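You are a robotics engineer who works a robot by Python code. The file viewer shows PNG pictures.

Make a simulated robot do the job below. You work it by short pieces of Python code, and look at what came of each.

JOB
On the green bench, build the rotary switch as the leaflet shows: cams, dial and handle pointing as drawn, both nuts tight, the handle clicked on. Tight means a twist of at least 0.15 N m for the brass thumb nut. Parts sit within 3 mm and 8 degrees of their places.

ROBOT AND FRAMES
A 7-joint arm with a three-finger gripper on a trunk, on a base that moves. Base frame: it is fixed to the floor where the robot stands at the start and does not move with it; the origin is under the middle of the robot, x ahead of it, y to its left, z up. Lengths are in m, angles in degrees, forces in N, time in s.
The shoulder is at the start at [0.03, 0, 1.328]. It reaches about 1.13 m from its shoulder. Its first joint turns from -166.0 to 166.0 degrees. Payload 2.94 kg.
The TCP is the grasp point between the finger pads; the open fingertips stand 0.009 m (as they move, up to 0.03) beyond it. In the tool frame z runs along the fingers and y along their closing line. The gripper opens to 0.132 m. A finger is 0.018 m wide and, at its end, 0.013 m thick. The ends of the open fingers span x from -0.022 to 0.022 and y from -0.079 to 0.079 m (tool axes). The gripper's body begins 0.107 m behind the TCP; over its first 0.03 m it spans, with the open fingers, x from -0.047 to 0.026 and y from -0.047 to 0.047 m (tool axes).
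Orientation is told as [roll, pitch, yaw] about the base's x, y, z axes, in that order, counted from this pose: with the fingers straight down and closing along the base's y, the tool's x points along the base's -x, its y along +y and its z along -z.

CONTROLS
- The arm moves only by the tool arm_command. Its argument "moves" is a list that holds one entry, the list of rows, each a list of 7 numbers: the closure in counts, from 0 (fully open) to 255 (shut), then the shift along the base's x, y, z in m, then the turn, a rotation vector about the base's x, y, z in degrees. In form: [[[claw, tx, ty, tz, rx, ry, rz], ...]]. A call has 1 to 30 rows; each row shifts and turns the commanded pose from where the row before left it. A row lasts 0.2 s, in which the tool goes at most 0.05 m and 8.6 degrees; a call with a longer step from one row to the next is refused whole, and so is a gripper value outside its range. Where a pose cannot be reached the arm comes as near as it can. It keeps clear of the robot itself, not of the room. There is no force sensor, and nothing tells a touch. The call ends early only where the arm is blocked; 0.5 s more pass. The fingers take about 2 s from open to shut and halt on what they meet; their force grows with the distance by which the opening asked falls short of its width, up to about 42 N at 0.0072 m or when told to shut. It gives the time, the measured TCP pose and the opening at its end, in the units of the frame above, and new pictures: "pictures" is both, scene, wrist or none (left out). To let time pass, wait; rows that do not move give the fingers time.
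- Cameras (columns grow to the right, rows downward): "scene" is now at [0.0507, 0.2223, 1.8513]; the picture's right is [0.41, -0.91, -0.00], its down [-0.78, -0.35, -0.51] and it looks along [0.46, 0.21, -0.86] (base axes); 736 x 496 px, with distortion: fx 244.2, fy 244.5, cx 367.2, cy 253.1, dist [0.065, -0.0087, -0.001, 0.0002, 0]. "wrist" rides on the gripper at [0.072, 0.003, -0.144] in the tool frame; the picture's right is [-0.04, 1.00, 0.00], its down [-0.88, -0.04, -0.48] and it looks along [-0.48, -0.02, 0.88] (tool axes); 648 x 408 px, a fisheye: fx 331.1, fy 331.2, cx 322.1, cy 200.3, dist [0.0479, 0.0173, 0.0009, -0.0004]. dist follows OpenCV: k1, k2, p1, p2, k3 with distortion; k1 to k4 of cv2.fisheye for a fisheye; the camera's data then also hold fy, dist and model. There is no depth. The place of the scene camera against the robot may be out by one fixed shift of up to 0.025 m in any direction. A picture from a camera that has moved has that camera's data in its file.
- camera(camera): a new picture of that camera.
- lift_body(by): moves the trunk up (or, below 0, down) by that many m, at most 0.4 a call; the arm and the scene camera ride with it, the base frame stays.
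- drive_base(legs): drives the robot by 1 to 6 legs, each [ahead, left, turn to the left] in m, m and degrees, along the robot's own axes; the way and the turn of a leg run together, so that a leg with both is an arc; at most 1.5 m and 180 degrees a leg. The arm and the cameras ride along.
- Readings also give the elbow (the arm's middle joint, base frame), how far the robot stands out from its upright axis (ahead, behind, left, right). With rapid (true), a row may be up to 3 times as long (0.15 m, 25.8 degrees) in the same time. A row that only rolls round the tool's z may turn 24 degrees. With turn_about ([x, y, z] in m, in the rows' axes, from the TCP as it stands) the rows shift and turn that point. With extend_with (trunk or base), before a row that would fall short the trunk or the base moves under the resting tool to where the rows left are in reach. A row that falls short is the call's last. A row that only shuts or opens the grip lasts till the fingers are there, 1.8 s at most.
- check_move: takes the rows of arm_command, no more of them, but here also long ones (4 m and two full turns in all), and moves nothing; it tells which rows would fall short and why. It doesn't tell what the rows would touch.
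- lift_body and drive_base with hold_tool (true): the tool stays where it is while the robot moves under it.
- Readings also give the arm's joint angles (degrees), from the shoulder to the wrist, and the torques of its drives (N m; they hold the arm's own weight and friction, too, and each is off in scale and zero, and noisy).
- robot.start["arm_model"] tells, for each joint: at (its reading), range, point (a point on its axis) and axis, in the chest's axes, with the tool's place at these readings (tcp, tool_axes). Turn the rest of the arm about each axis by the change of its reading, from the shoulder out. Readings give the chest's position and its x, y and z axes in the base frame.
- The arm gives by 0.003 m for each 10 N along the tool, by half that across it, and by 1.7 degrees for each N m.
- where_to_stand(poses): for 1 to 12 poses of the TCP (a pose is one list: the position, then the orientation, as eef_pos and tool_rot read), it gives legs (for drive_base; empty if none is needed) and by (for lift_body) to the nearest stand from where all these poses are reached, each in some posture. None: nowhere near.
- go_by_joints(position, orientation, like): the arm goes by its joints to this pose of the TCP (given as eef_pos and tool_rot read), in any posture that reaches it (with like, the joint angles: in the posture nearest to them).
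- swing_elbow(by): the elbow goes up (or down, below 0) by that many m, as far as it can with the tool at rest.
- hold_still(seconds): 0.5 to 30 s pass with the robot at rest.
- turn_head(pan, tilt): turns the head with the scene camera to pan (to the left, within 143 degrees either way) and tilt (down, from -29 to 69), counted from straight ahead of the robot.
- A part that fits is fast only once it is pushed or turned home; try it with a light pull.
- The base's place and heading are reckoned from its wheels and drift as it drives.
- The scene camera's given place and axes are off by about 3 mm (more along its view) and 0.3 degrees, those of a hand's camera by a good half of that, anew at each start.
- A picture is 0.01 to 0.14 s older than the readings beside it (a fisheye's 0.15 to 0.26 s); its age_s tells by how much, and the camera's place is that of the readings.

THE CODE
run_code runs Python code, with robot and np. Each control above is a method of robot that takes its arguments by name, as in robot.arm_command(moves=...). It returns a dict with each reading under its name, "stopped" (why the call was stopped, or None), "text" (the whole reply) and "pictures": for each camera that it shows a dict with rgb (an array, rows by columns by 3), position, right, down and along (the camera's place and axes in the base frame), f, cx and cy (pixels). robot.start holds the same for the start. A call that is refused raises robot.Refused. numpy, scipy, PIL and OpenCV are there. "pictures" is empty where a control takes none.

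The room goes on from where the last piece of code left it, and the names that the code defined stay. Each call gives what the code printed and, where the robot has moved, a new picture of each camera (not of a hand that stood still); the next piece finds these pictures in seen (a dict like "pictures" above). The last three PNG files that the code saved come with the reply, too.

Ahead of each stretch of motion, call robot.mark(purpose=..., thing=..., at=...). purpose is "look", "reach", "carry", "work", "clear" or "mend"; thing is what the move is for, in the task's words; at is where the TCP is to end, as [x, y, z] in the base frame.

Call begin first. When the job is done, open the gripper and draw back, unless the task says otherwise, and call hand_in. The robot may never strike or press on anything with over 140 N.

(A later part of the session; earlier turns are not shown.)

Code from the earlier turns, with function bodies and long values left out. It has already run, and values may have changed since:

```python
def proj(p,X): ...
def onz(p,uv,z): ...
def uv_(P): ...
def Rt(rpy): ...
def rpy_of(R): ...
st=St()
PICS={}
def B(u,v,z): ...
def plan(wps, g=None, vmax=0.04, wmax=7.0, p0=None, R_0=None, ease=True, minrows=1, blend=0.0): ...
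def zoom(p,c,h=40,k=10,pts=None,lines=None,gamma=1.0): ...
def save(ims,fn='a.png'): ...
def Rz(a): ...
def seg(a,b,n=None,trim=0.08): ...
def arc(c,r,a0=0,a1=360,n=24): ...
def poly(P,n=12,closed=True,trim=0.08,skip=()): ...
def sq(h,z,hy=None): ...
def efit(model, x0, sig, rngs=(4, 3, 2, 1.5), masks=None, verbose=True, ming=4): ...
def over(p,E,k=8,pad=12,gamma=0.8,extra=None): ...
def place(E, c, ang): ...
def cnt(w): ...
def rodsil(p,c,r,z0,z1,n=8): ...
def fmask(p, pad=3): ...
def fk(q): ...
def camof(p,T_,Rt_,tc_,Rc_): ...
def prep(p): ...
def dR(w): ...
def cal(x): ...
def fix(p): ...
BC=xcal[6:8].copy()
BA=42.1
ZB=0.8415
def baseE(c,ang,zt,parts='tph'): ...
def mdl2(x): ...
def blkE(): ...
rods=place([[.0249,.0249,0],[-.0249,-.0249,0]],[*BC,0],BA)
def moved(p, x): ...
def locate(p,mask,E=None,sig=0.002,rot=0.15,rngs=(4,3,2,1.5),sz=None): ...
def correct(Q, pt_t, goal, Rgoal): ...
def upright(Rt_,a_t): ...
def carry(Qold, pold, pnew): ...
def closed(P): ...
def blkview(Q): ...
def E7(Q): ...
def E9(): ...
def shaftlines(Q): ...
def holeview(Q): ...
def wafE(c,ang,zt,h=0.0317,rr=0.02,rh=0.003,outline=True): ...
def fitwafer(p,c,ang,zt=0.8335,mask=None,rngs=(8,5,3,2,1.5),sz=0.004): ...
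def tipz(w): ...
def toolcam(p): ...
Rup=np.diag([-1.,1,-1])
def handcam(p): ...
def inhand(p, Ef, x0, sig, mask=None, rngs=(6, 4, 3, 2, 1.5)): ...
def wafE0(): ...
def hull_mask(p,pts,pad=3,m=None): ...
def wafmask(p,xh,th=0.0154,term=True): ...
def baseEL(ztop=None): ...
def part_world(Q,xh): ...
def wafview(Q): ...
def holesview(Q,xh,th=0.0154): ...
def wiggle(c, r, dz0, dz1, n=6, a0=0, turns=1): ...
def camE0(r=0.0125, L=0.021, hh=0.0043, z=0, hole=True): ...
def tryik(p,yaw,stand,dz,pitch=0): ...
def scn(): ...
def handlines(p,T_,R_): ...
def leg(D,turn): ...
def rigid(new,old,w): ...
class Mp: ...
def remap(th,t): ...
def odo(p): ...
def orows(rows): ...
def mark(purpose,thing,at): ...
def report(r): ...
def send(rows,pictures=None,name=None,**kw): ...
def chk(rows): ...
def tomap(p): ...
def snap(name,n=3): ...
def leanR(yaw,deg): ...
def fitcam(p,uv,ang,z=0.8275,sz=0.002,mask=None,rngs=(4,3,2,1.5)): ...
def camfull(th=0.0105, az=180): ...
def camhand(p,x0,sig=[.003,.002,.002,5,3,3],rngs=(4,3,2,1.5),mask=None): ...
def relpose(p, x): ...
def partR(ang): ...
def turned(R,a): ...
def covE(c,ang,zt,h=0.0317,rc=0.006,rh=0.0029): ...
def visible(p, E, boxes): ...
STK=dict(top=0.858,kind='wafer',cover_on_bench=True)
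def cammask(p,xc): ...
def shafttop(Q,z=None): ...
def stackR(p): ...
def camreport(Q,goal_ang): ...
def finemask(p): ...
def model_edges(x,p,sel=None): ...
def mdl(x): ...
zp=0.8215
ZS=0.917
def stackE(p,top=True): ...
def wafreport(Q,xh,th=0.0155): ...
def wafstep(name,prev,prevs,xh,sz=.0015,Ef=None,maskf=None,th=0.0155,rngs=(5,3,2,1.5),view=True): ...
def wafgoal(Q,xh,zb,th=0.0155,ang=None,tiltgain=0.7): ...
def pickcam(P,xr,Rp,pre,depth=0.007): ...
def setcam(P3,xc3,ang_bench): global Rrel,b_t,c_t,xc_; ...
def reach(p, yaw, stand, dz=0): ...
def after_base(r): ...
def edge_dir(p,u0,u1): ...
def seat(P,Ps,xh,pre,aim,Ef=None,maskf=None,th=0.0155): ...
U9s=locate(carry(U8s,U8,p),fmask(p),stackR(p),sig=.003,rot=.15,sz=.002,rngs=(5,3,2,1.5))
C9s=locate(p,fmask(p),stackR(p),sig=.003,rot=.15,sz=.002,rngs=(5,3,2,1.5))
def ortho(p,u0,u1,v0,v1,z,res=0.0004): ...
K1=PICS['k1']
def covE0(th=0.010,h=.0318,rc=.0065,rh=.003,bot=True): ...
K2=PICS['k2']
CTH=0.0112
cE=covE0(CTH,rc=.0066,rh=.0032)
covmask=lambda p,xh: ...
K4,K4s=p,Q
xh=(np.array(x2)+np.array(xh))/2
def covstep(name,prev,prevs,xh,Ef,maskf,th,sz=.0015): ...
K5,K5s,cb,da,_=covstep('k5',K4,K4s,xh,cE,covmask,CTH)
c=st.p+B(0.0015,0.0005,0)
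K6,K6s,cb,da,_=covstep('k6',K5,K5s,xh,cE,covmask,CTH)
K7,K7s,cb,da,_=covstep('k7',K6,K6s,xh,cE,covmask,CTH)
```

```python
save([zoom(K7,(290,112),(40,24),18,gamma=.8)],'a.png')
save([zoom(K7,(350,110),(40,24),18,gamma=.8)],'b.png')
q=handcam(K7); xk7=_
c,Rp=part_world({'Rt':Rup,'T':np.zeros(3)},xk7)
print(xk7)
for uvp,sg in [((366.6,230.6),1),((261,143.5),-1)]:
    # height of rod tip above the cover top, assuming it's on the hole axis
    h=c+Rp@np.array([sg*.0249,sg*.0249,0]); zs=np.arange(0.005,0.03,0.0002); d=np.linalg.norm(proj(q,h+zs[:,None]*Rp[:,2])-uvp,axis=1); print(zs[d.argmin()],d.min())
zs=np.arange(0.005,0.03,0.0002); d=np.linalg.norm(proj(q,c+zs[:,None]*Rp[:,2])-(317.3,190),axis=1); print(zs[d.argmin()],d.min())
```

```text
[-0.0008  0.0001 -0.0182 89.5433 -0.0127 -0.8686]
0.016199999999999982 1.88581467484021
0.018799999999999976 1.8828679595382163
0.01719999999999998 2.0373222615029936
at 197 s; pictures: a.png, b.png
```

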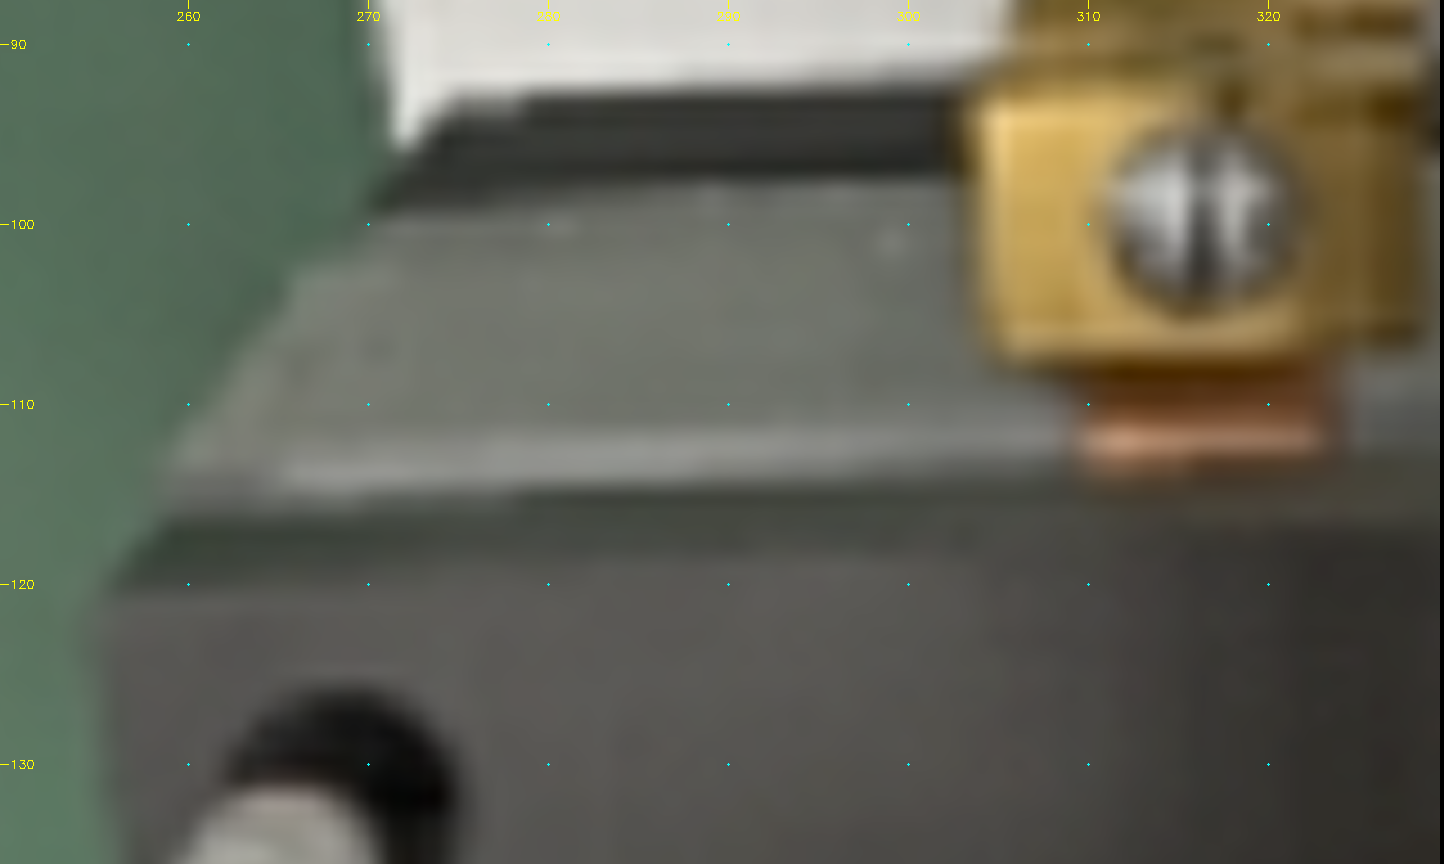

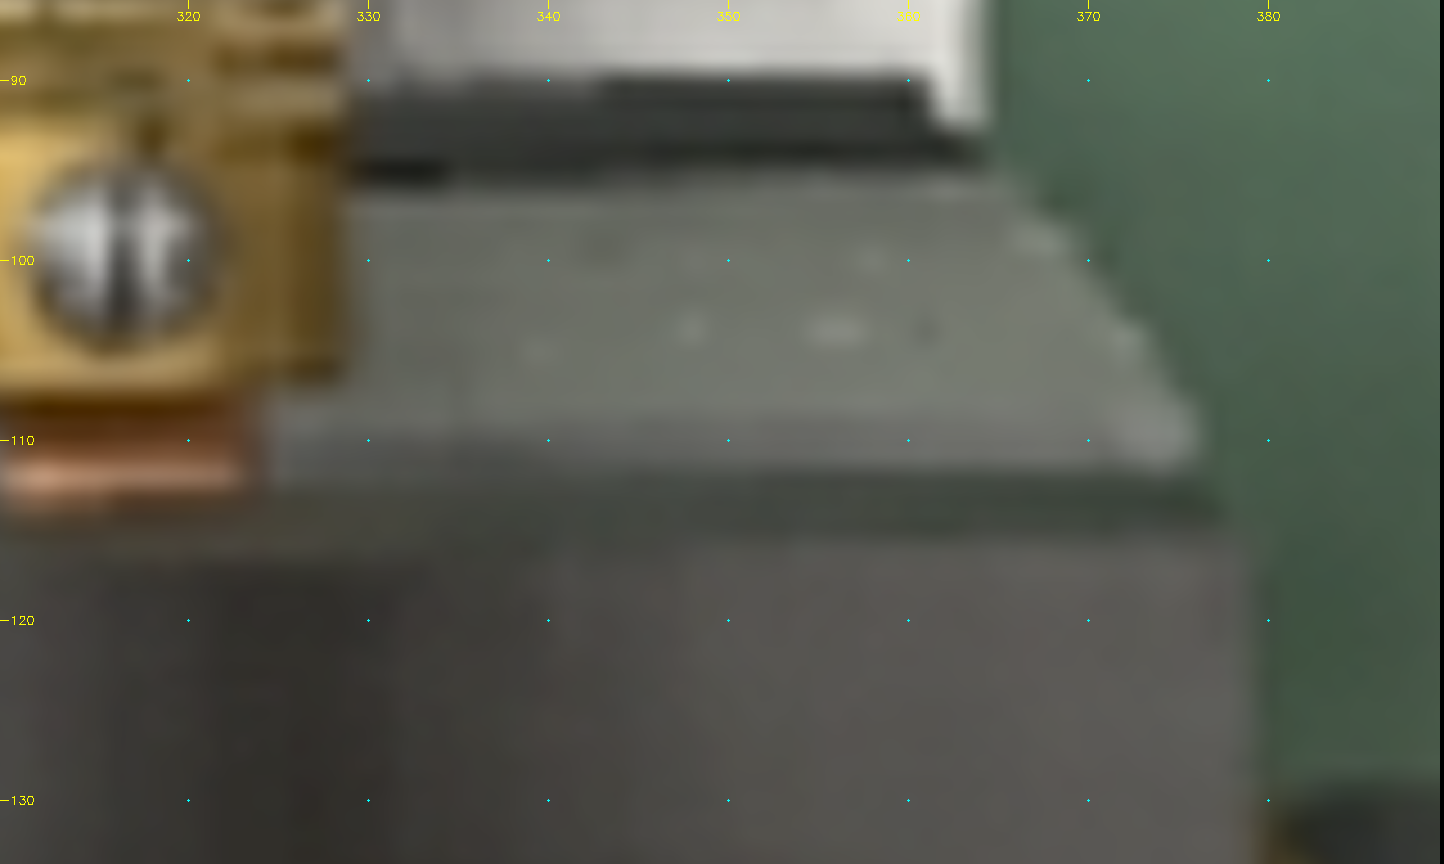

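```python
mark('clear','cover',st.p+[0,0,0.055])
send([[cnt(0.074),0,0,0.002,0,0,0]])
send(plan([(st.p+[0,0,0.053],)],vmax=0.022),name='k8')
STK.update(top=0.8997,kind='cover',h=0.0318,off=np.zeros(2))
p=PICS['k8']; K8s=locate(p,fmask(p),stackR(p),sig=.003,rot=.4,sz=.002,rngs=(6,4,3,2,1.5))
save([over(K8s,stackR(K8s),6,gamma=.7)],'a.png')
save([ortho(K8s,0.05,0.35,0.48,0.95,0.818,0.0006),ortho(K1,0.05,0.35,0.48,0.95,0.818,0.0006),ortho(K2,0.05,0.35,0.48,0.95,0.818,0.0006)],'b.png')
```

```text
t 197.5 pos [0.5423 0.1162 0.92  ] rot [ -0.1  -0.4 -47.6] open 0.0732 err mm [-1.1  0.9  1.5] stopped None
   q [-1.0, -3.4, 46.3, 109.1, -0.8, 27.8, 91.2] tq [1.44, -18.55, -19.07, -6.7, 0.03, -0.02, -0.15]
t 198.6 pos [0.5443 0.1153 0.9703] rot [ -0.   -0.5 -47.6] open 0.0732 err mm [ 0.9  0.  -1.2] stopped None
   q [-0.8, -7.8, 42.3, 110.7, -0.7, 34.5, 90.9] tq [2.17, -16.19, -19.13, -8.15, 0.09, 0.18, -0.19]
fit [-0.0029  0.0014 -0.0011  0.3729 -0.0708 -0.0416] sd [0.0001 0.0002 0.0003 0.1059 0.0891 0.0523] n 116 med px 0.21
tcp [0.5409 0.1165 0.9697] cmd [0.5434 0.1153 0.9715] true-cmd mm [-2.5  1.3 -1.8] rpy [  0.33  -0.23 -47.69]
at 199 s; pictures: scene, wrist, a.png, b.png
```

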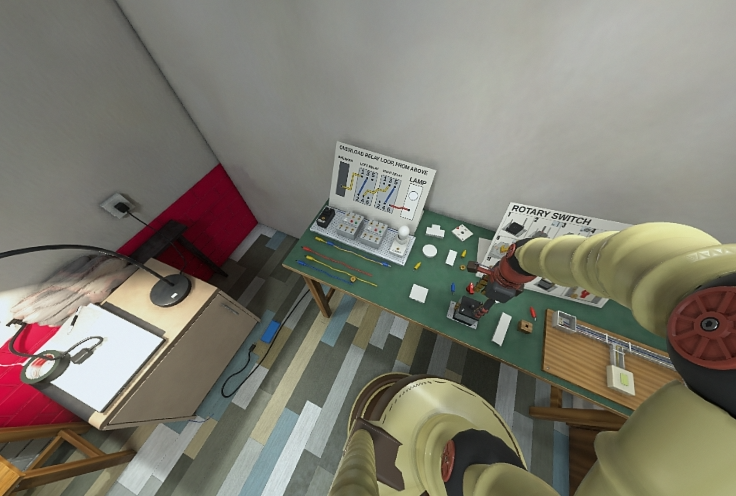

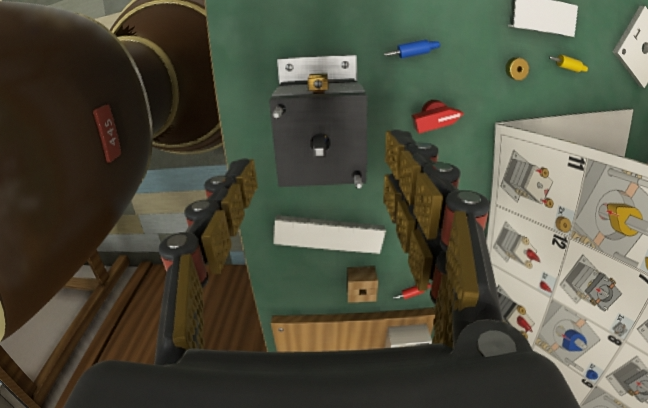

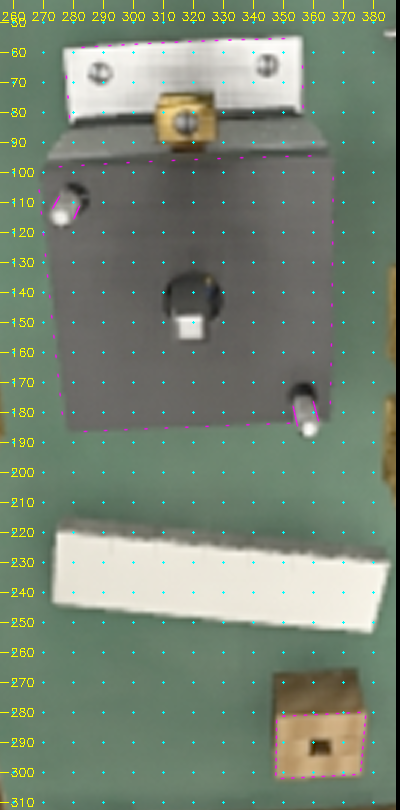

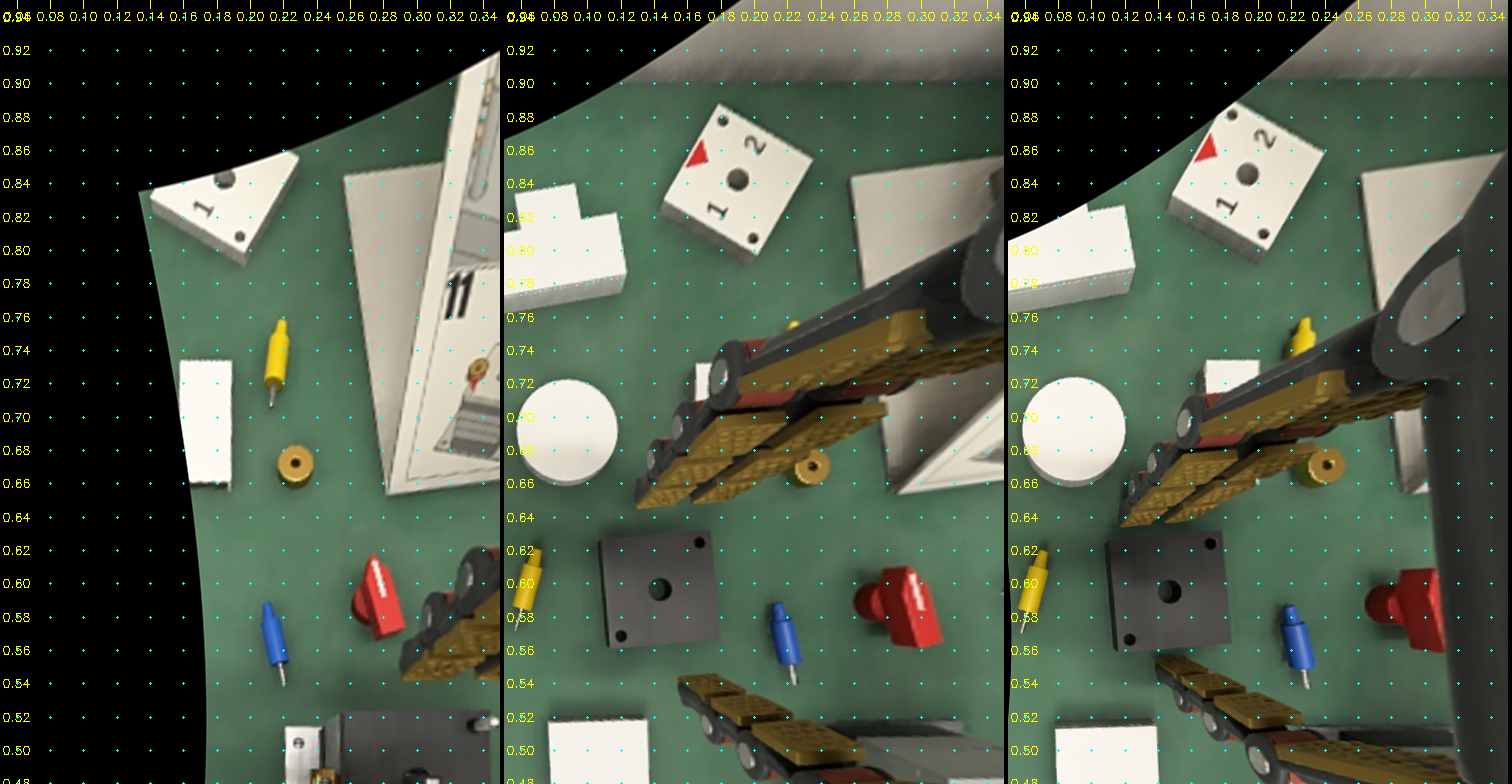

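```python
print(robot.start['arm_model'])
ss=[robot.camera(camera='scene')['pictures']['scene'] for i in range(4)]
S=tomap(ss[0]); S['rgb']=np.mean([q['rgb'] for q in ss],0).round().astype(np.uint8)
print({k:v for k,v in S.items() if k!='rgb'})
ax=np.array([st.mp+[0,0,h] for h in np.arange(0,0.36,0.05)])
circ=[proj(S,st.mp+np.c_[0.05*np.cos(np.linspace(0,6.29,40)),0.05*np.sin(np.linspace(0,6.29,40)),np.full(40,h)]) for h in (0.107,0.2,0.3)]
save([zoom(S,(530,270),(80,55),9,pts=proj(S,ax),lines=circ)],'a.png')
print(st.r['text'])
```

```text
{'at': [23.19, 9.97, 31.19, 100.73, 0.1, 37.96, -23.26], 'range': [[-164.0, 164.0], [-84.0, 118.0], [-26.0, 95.0], [2.0, 147.0], [-164.0, 164.0], [-115.0, 115.0], [-172.0, 172.0]], 'point': [[0.0254, 0.0006, -0.1768], [0.0247, 0.0007, 0.0012], [0.0594, -0.0145, 0.2215], [0.2228, -0.0847, 0.3632], [0.3282, -0.1297, 0.2854], [0.4883, -0.198, 0.0652], [0.4888, -0.1981, -0.0048]], 'axis': [[0.004, -0.0005, -1.0], [0.3937, 0.9192, 0.0011], [0.3937, 0.9192, 0.0011], [0.3937, 0.9192, 0.0011], [0.5706, -0.2434, -0.7844], [0.395, 0.9187, 0.0022], [0.007, -0.0006, -1.0]], 'slides': [False, False, False, False, False, False, False], 'tcp': [0.4902, -0.1982, -0.2028], 'tool_axes': [[-1.0, 0.0, -0.007], [0.0, 1.0, -0.0006], [0.007, -0.0006, -1.0]]}
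{'position': array([0.1096, 0.0212, 1.6986]), 'right': array([ 0.9158, -0.4015, -0.0004]), 'down': array([-0.3457, -0.7882, -0.5092]), 'along': array([ 0.2042,  0.4666, -0.8606]), 'f': 244.2, 'cx': 367.2, 'cy': 253.1, 'fy': 244.5, 'dist': array([ 0.065 , -0.0087, -0.001 ,  0.0002,  0.    ]), 'model': 'radial', 'age_s': 0.026}
clock: 198.6
eef_pos: [0.5336, 0.116, 0.9703]
tool_rot: [0.0, -0.5, -47.8]
opening: 0.0732
joint angles: [-0.8, -7.8, 42.3, 110.7, -0.7, 34.5, 90.9]
joint torques: [2.17, -16.19, -19.13, -8.15, 0.09, 0.18, -0.19]
elbow: [0.3321, -0.0666, 1.5566]
joints allow a turn about the tool's z of: [80.0, -260.0]
trunk travel left (down, up): [-0.244, 0.296]
robot x, y, heading: [0.2127, -0.1769, 42.0]
stands out: [0.492, 0.287, 0.304, 0.27]
chest position: [0.2137, -0.1725, 1.1743]
chest axes: [[0.7453, 0.6667, -0.0031], [-0.6667, 0.7453, -0.001], [0.0017, 0.0028, 1.0]]
head pan, tilt: [24.4, 59.2]
at 199 s; pictures: a.png
```

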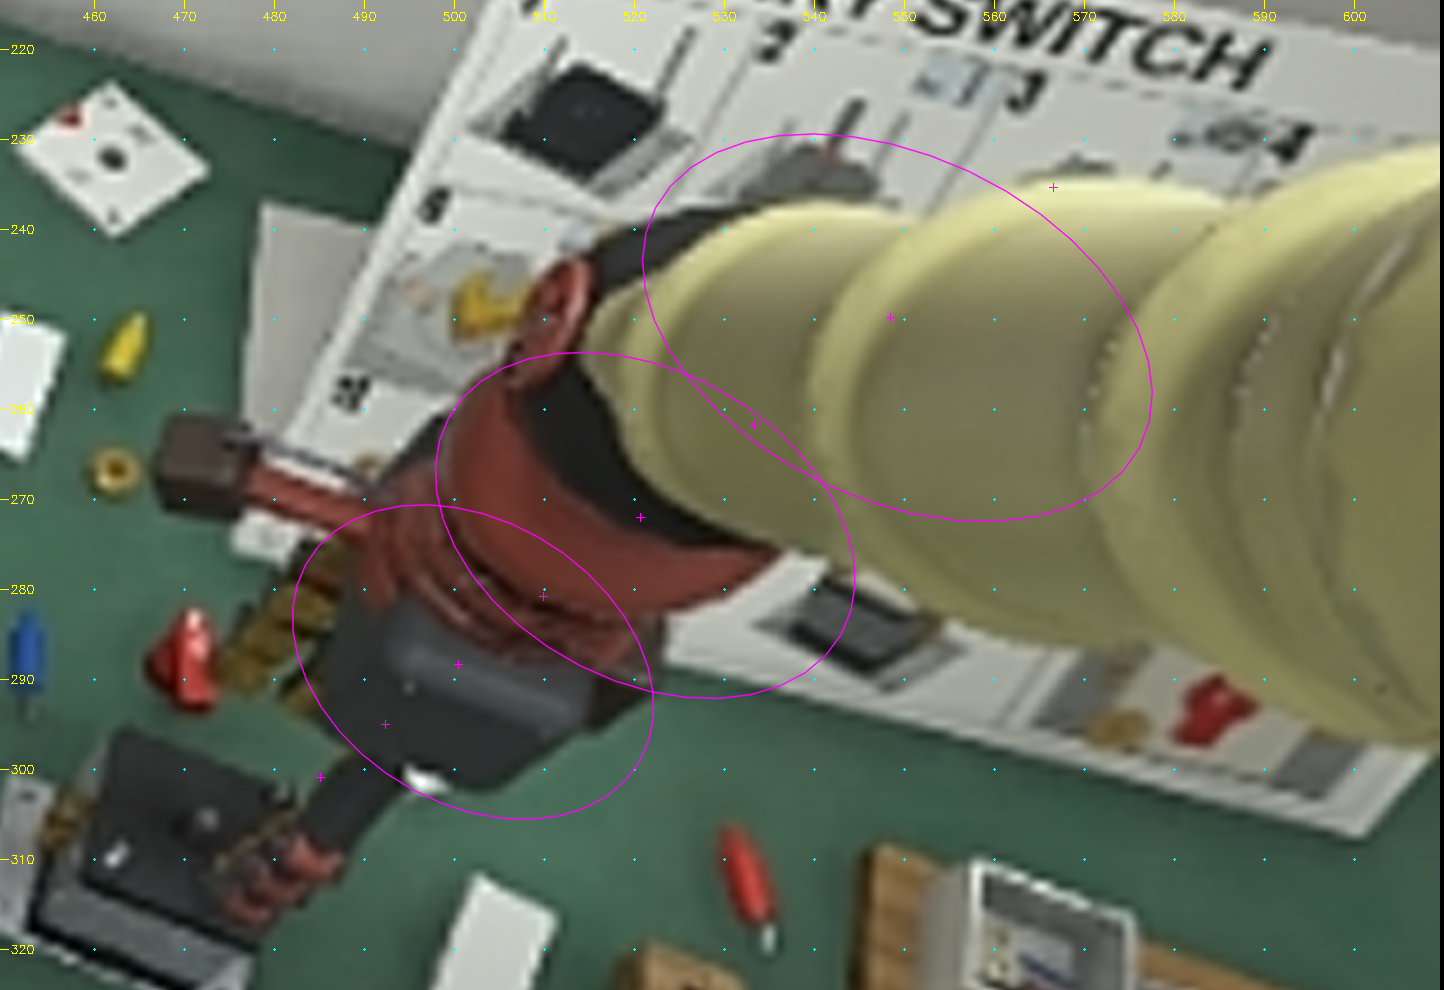

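```python
def dialE(c,ang,zt,h=0.0318,rc=0.0062,rh=0.003): return covE(c,ang,zt,h,rc,rh)
x=efit(lambda x:[(q,dialE(x[:2],x[2],x[3],x[4])) for q in (U9s,C9s,K8s)],[0.7425,0.4205,102,0.826,.0318],[.004,.004,3,.003,.0004],rngs=(6,4,3,2,1.5)); xd=x
print(uv_(x[:2]))
save([over(q,dialE(x[:2],x[2],x[3],x[4]),7,pad=12) for q in (U9s,C9s)],'a.png')
DI=xd[:2].copy(); yawD=xd[2]-90; Rp=Rt([0,0,yawD])
back=np.r_[np.cos(np.radians(yawD+180)),np.sin(np.radians(yawD+180)),0]
goal=np.r_[DI,0.890]+back*0.008+np.array([0.002,-0.0005,0])
rows=plan([(B(0.185,0.60,0.968),Rt([0,0,-25])),(B(0.17,0.76,0.93),Rt([0,0,yawD-4])),(goal,Rp)],blend=1.0,vmax=0.035)
print(len(rows),chk(rows),uv_(goal))
```

```text
fit [  0.7448   0.4202 101.4595   0.8247   0.032 ] sd [0.0003 0.0004 0.2431 0.0004 0.0001] n 137 med px 0.19
[0.1847 0.835 ]
every row is in reach
13 True [0.1823 0.8292]
at 199 s; pictures: scene, wrist, a.png
```

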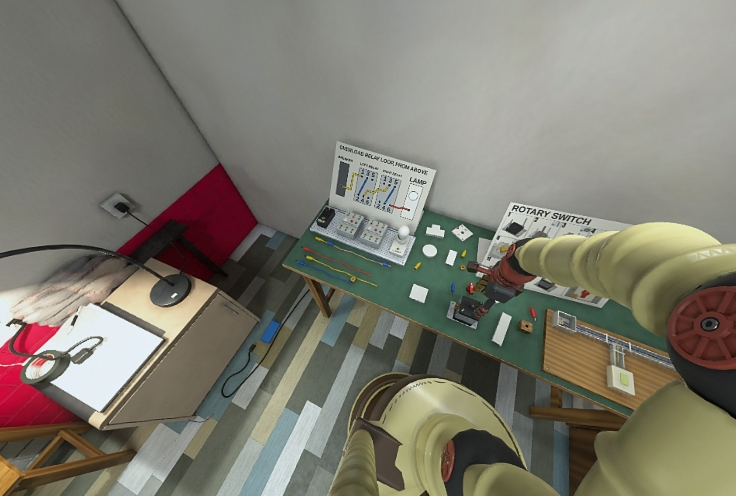

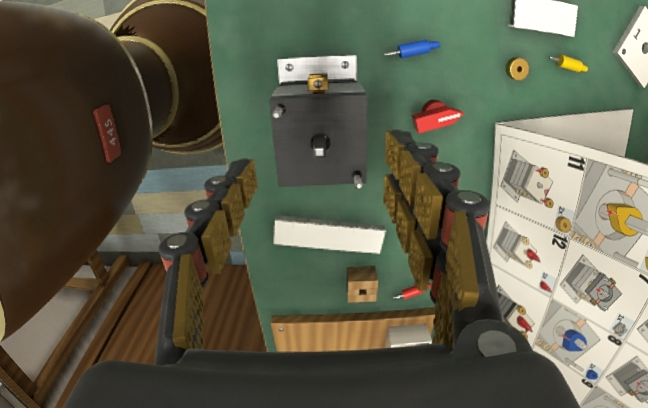

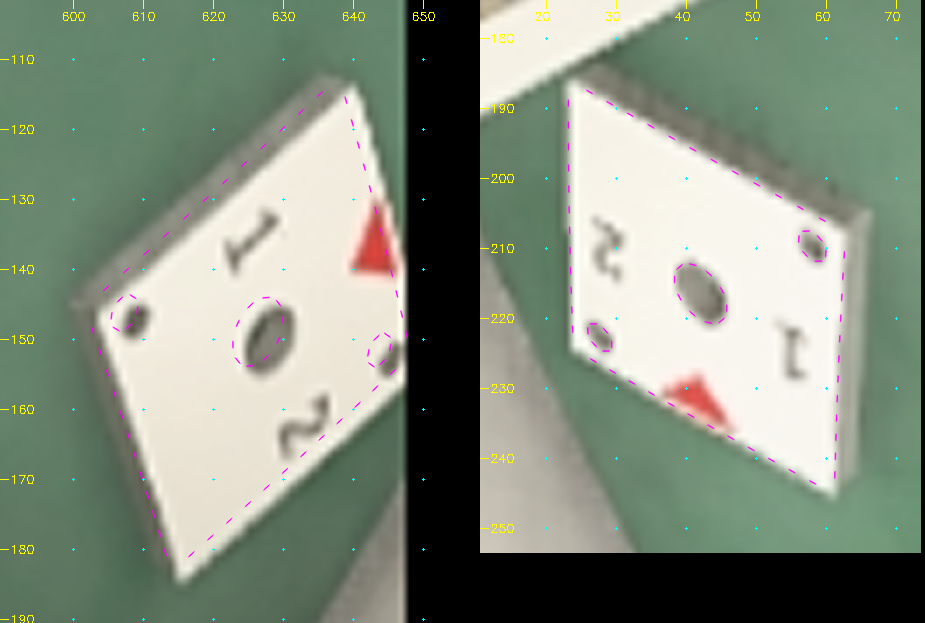

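```python
mark('reach','dial',np.r_[DI,0.850])
send(rows,name='e1')
E1=PICS['e1']
x=efit(lambda x:[(E1,place(covE0(x[4],x[5],x[6],x[7]),[x[0],x[1],x[3]],x[2]))],[*DI,xd[2],0.825,.006,.0318,.0062,.003],[.004,.004,2,.003,.001,.0001,.0004,.0003],rngs=(8,5,3,2,1.5,1.5),masks=[fmask(E1,1)]); xd1=x
save([over(E1,place(covE0(x[4],x[5],x[6],x[7]),[x[0],x[1],x[3]],x[2]),7,pad=25,gamma=1)],'a.png')
```

```text
t 201.7 pos [0.7381 0.4183 0.8903] rot [-0.5  0.3 11.1] open 0.0732 err mm [-0.9  0.2  0.3] stopped None
   q [-7.5, 46.9, 23.9, 53.4, -0.1, 55.8, 38.2] tq [1.38, -39.67, -24.97, -10.99, 0.08, 0.13, -0.14]
fit [  0.7473   0.4194 101.3545   0.8266   0.0017   0.0318   0.0064   0.003 ] sd [0.0002 0.0001 0.1409 0.0005 0.0005 0.0001 0.0001 0.0001] n 94 med px 0.18
at 202 s; pictures: scene, wrist, a.png
```

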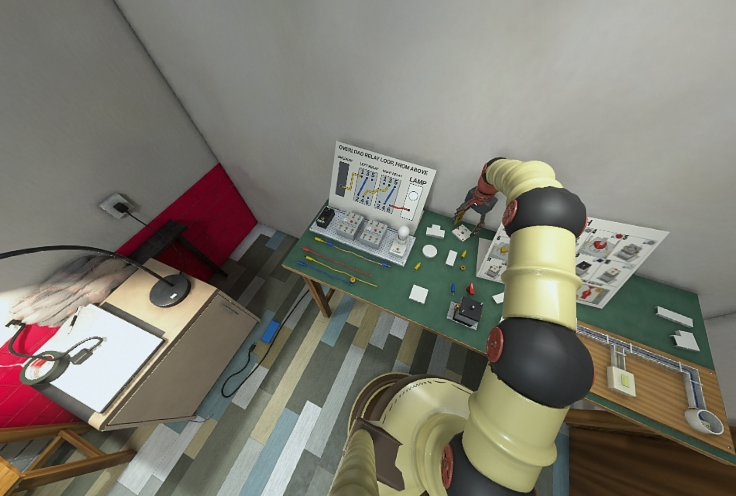

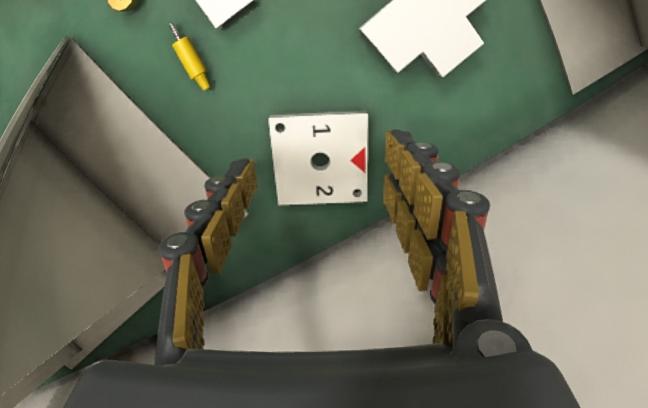

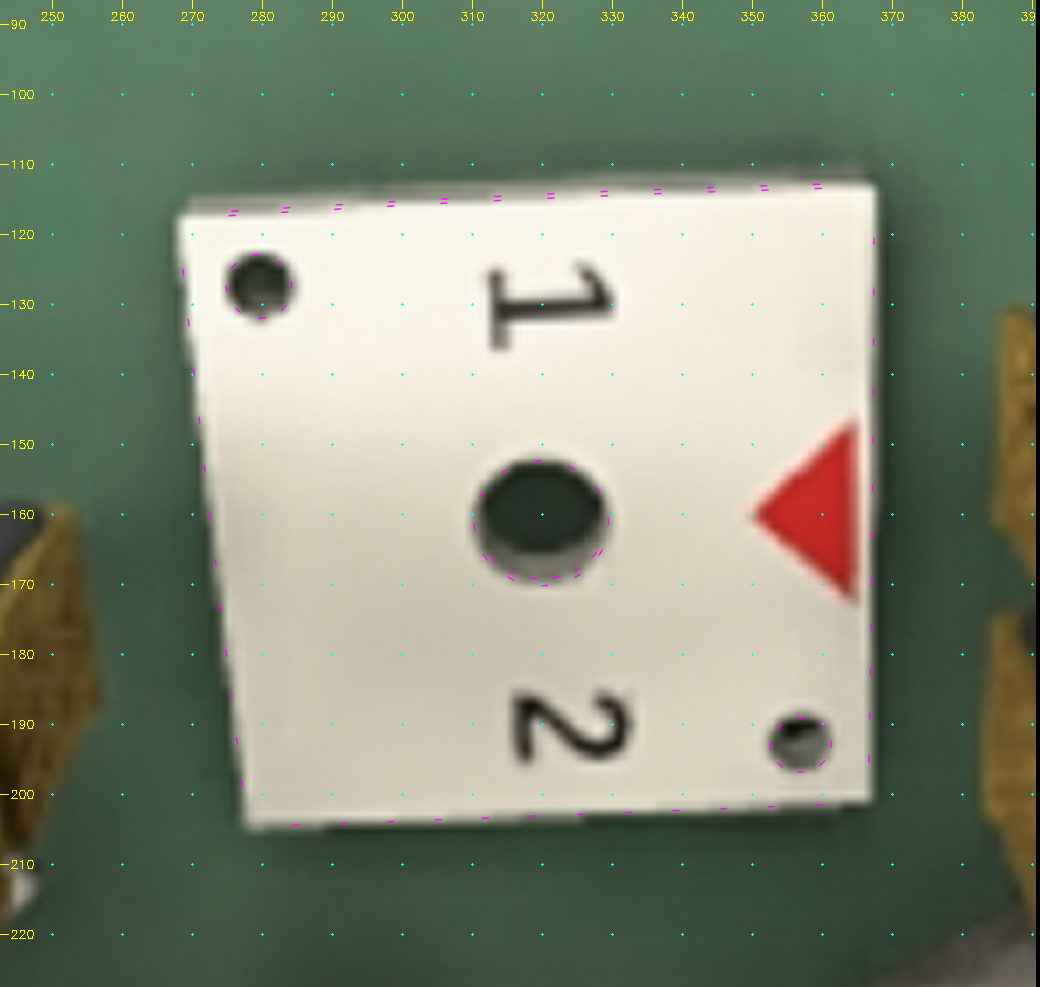

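```python
DTH=0.0077; dE=covE0(DTH,rc=.0064,rh=.003,bot=False)
p_,R_=correct(E1,np.array([-0.006,0,tipz(.064)]),np.r_[xd1[:2],xd1[3]-0.0045],Rt([0,0,xd1[2]-90]))
print(p_,rpy_of(R_))
send(plan([(p_+[0,0,0.012],R_),(p_,)],vmax=0.012),name='e2')
E2=PICS['e2']
xh,q,E=inhand(E2,dE,[0.006,0,-.024,90,0,0],[.003,.003,.003,2,.5,.5],mask=fmask(E2,1))
save([over(q,E,6,pad=35,gamma=1)],'a.png')
```

```text
[0.7419 0.4178 0.8504] [ 0.4593 -0.2827 11.6425]
t 203.2 pos [0.7417 0.4181 0.8517] rot [ 0.2 -0.3 11.8] open 0.0732 err mm [-0.2  0.3  1.3] stopped None
   q [-7.4, 49.4, 25.0, 52.7, 0.1, 52.2, 37.5] tq [2.25, -40.15, -24.86, -10.7, 0.22, 0.07, -0.21]
fit [ 0.0057 -0.0019 -0.0249 89.8552 -0.2561 -0.0402] sd [0.0001 0.0001 0.0003 0.1545 0.3631 0.2815] n 76 med px 0.2
at 203 s; pictures: scene, wrist, a.png
```

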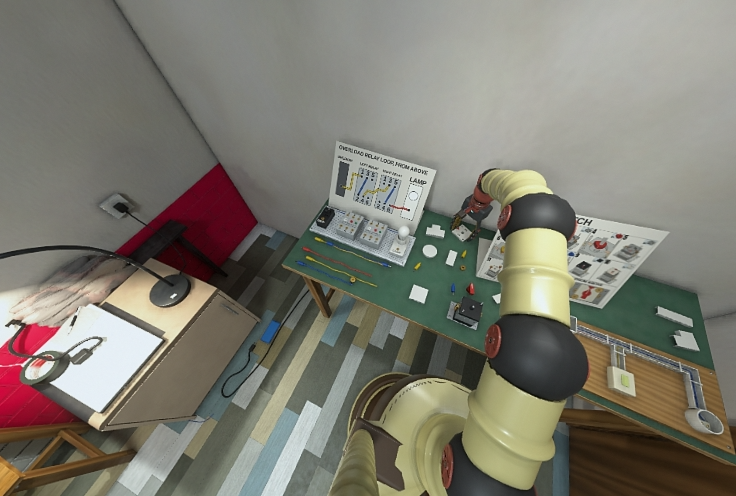

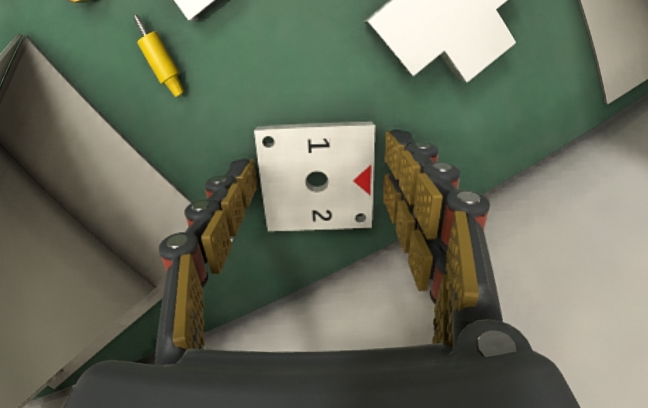

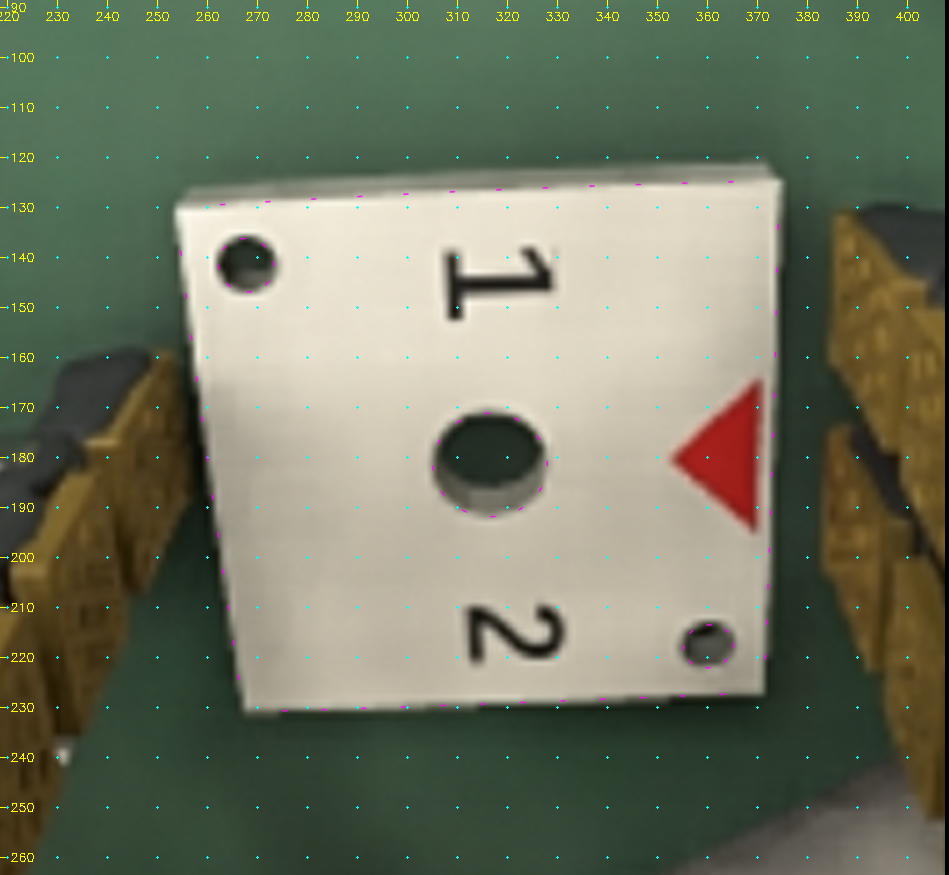

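```python
d=st.R@np.array([0,-0.0012,0])+[0,0,-0.002]
send([[st.g,*np.round(d,6),0,0,0],[255,0,0,0,0,0,0],[255,0,0,0,0,0,0],[255,0,0,0,0,0,0]],name='e3')
E3=PICS['e3']
xh,q,E=inhand(E3,dE,[0.006,0,-.023,90,0,0],[.003,.003,.003,2,.5,.5],mask=fmask(E3,1))
save([over(q,E,6,pad=35,gamma=1)],'a.png')
```

```text
t 205.0 pos [0.7406 0.4182 0.8482] rot [ 0.2 -0.2 11.8] open 0.0639 err mm [-1.5  1.5 -0.2] stopped None
   q [-7.3, 49.5, 25.1, 52.8, 0.1, 52.0, 37.4] tq [2.37, -40.58, -24.93, -10.49, 0.22, 0.06, -0.2]
fit [ 0.0055 -0.     -0.0227 90.0159 -0.3221 -0.1953] sd [0.0002 0.0001 0.0004 0.1742 0.3601 0.3544] n 61 med px 0.17
at 205 s; pictures: scene, wrist, a.png
```

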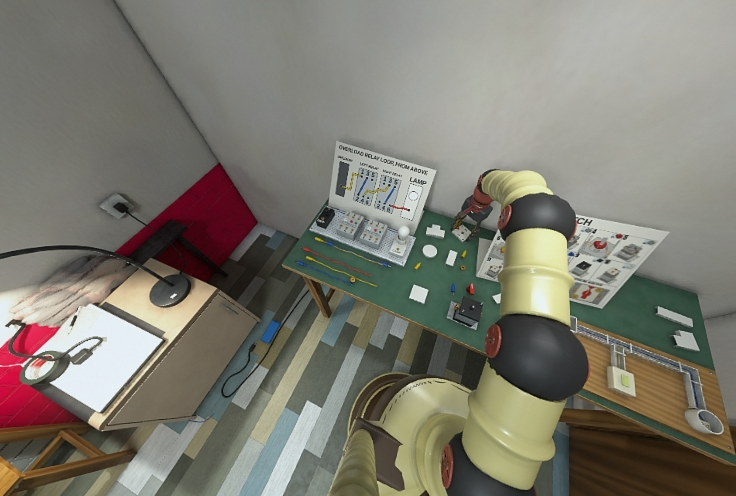

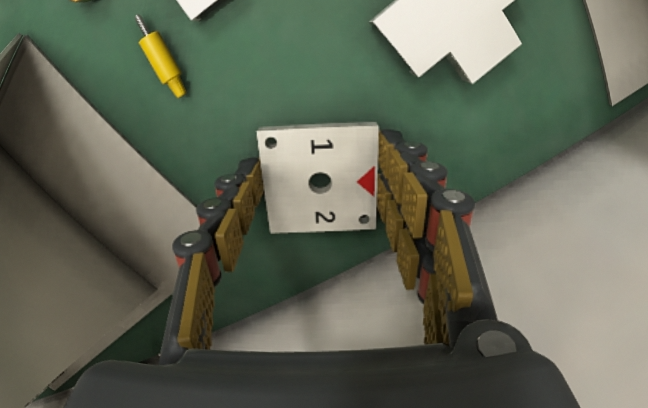

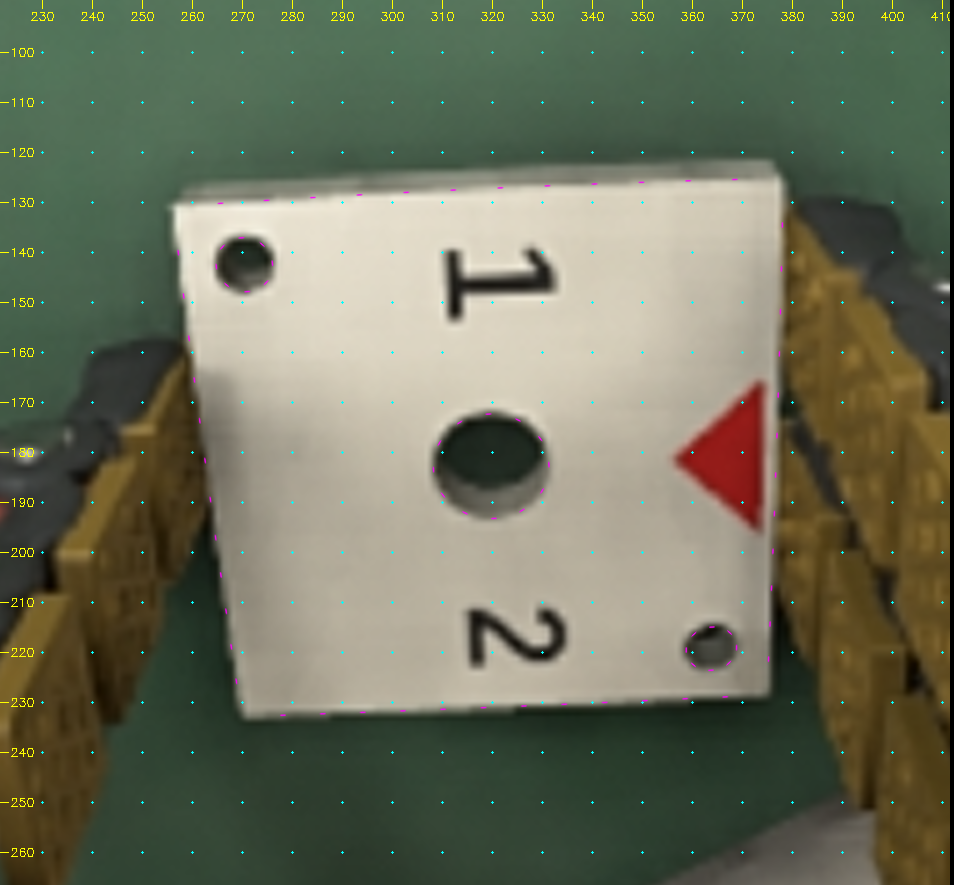

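```python
dialmask=lambda p,xh: wafmask(p,xh,th=DTH,term=False)
yaw=BA-xh[3]; Rg=Rt([-0.2,-0.3,yaw+0.1])
pg=np.r_[BC,0.9246+DTH-xh[2]]-Rz(yaw)@np.r_[xh[:2],0]+np.array([0.0026,-0.0014,-0.0005])
wps=[(st.p+B(-0.001,-0.004,0.035),),(B(0.17,0.76,0.935),Rt([0,0,yawD-6])),(B(0.19,0.60,0.975),Rt([0,0,-28])),(pg+B(-0.008,0.012,0.014),Rg),(pg,)]
rows=plan(wps,vmax=0.03,blend=0.7)
print(len(rows),chk(rows))
mark('carry','dial',np.r_[pg[:2],0.8997+DTH-xh[2]])
send(rows,name='e4')
p=PICS['e4']
Q=locate(p,dialmask(p,xh),stackR(p),sig=.003,rot=.3,sz=.002,rngs=(8,5,3,2,1.5))
E4,E4s,cb,da,x2=covstep('e4',p,Q,xh,dE,dialmask,DTH)
```

```text
every row is in reach
17 True
t 208.7 pos [0.539  0.1215 0.9551] rot [ -0.2   0.1 -47.9] open 0.0639 err mm [0.3 0.6 0.6] stopped None
   q [-1.4, -5.9, 43.0, 110.4, 0.3, 32.5, 90.9] tq [1.56, -17.99, -19.15, -7.71, 0.06, 0.02, -0.15]
fit [-0.0004  0.0021  0.0061  1.1658  0.6562 -0.227 ] sd [0.0003 0.0003 0.0004 0.1453 0.1426 0.0555] n 67 med px 0.22
tcp [0.5389 0.1236 0.9611] cmd [0.5387 0.1209 0.9545] true-cmd mm [0.1 2.7 6.6] rpy [  0.1    1.43 -48.05]
fit [ 0.0001 -0.0001  0.0005  0.093   0.061  -0.0114] sd [0.0002 0.0002 0.0003 0.0798 0.0795 0.0499] n 67 med px 0.21
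tcp [0.5389 0.1235 0.9616] cmd [0.5387 0.1209 0.9545] true-cmd mm [0.2 2.6 7.1] rpy [  0.11   1.54 -48.06]
fit [ 0.0056 -0.0001 -0.0229 90.0049 -0.3556 -0.1583] sd [0.0002 0.0001 0.0003 0.148  0.2569 0.2507] n 59 med px 0.17
bottom z 0.9309 offset uv mm [0.25 2.9 ] angle -0.15 tilt [ 1.11 -0.87]
at 209 s; pictures: scene, wrist, a.png
```

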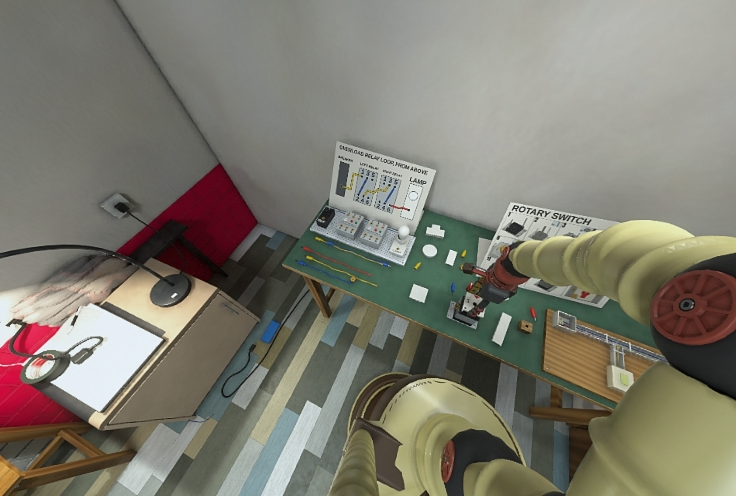

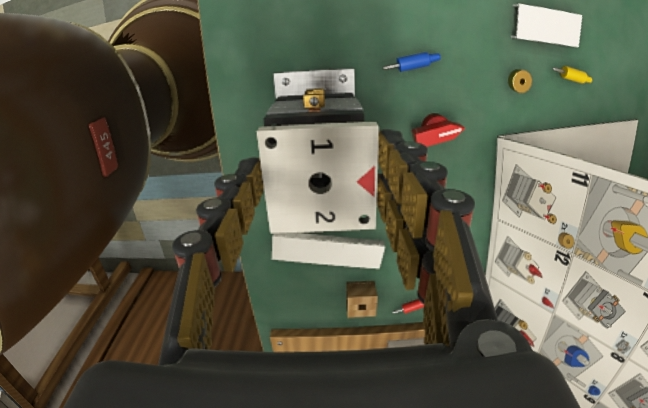

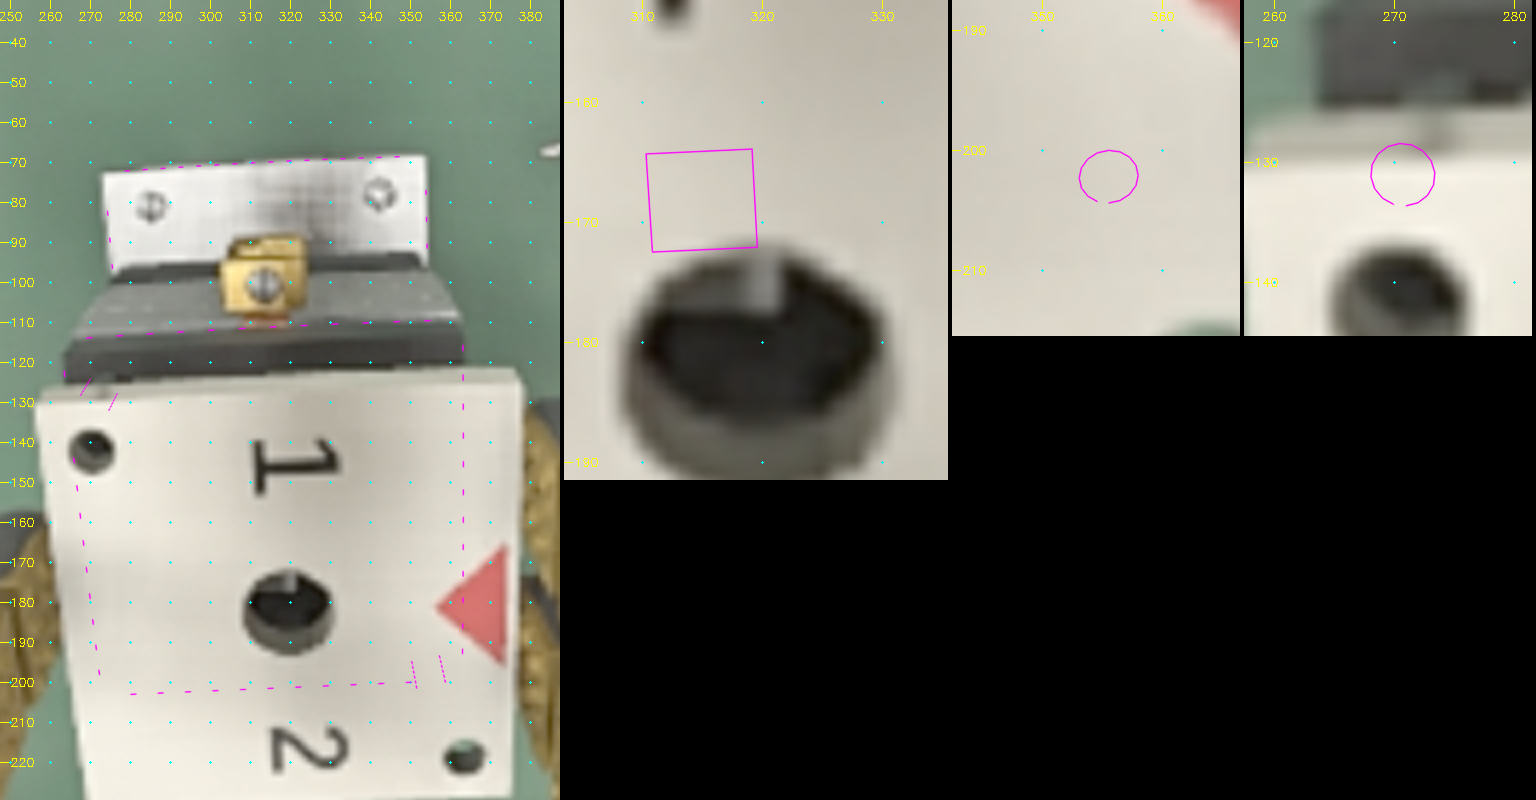

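```python
def covstack(p):
    h=.0318; zt=0.8997
    E=[poly(sq(0.0515,zp,0.0337),16),seg([-h,-h,zp],[-h,h,zp],12),seg([-h,-h,.8885],[-h,-.012,.8885],6),seg([-h,.012,.8885],[-h,h,.8885],6),seg([-h,-h,zt],[h,-h,zt],30),seg([-h,h,zt],[h,h,zt],30),seg([h,-h,zt],[h,h,zt],12)]
    E=place(np.concatenate(E),[*BC,0],BA)
    return visible(p,E,[(BC,BA,.0312,.0312,zp+.001,zt-0.001),(BC,BA,.042,.008,ZB,0.889)])
def dstep(name,prev,prevs,xh,Ef,maskf,th,sz=.0012,rot=.12):
    p=PICS[name]; g=carry(prevs,prev,p); m=maskf(p,xh)
    Q=locate(g,m,covstack(g),sig=.002,rot=rot,sz=sz,rngs=(6,4,3,2,1.5))
    x2,q,E=inhand(p,Ef,xh,[.001,.001,.001,.5,.3,.3],mask=fmask(p,1),rngs=(3,2,1.5)); cb,da=wafreport(Q,x2,th)
    rl=[proj(Q,place(arc([0,0,0.9166],.0016,n=16)[:,0],[*r[:2],0],BA)) for r in rods]
    ims=[zoom(Q,(318,130),(70,100),4,gamma=.7,lines=[proj(Q,np.array([e[0],e[0]+(e[1]-e[0])/np.linalg.norm(e[1]-e[0])*0.001])) for e in covstack(Q)]),zoom(Q,(320,178),(16,20),12,gamma=0.6,lines=[proj(Q,place(closed(sq(.0027,ZS)),[*BC,0],BA))])]
    for r in rods: ims.append(zoom(Q,proj(Q,[[*r[:2],0.9166]])[0]+[0,3],(12,16),12,gamma=.6,lines=rl))
    save(ims,'a.png'); return p,Q,cb,da,x2
p=PICS['k8']; K8t=locate(K8s,fmask(p),np.concatenate([covstack(K8s)]+[rodsil(K8s,r,.0024,0.904,0.9145,6) for r in rods]+[place(poly(sq(.0027,ZS),3),[*BC,0],BA)]),sig=.002,rot=.3,sz=.002,rngs=(3,2,1.5))
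E4,E4s,cb,da,x2=dstep('e4',PICS['k8'],K8t,xh,dE,dialmask,DTH)
```

```text
fit [-0.0008  0.0006  0.0013 -0.2225 -0.2538 -0.1837] sd [0.0002 0.0002 0.0003 0.127  0.1305 0.1174] n 132 med px 0.24
tcp [0.5401 0.1172 0.9709] cmd [0.5434 0.1153 0.9715] true-cmd mm [-3.4  1.9 -0.6] rpy [  0.37  -0.56 -47.87]
fit [ 0.0014  0.002   0.0022  0.1405  0.0931 -0.0453] sd [0.0003 0.0003 0.0009 0.106  0.108  0.1046] n 42 med px 0.2
tcp [0.5369 0.1255 0.9573] cmd [0.5387 0.1209 0.9545] true-cmd mm [-1.8  4.6  2.8] rpy [  0.17   0.19 -48.09]
fit [ 0.0056 -0.0001 -0.0229 90.0049 -0.3556 -0.1583] sd [0.0002 0.0001 0.0003 0.148  0.2569 0.2507] n 59 med px 0.17
bottom z 0.9267 offset uv mm [-1.88  2.74] angle -0.19 tilt [0.16 0.1 ]
at 209 s; pictures: a.png
```

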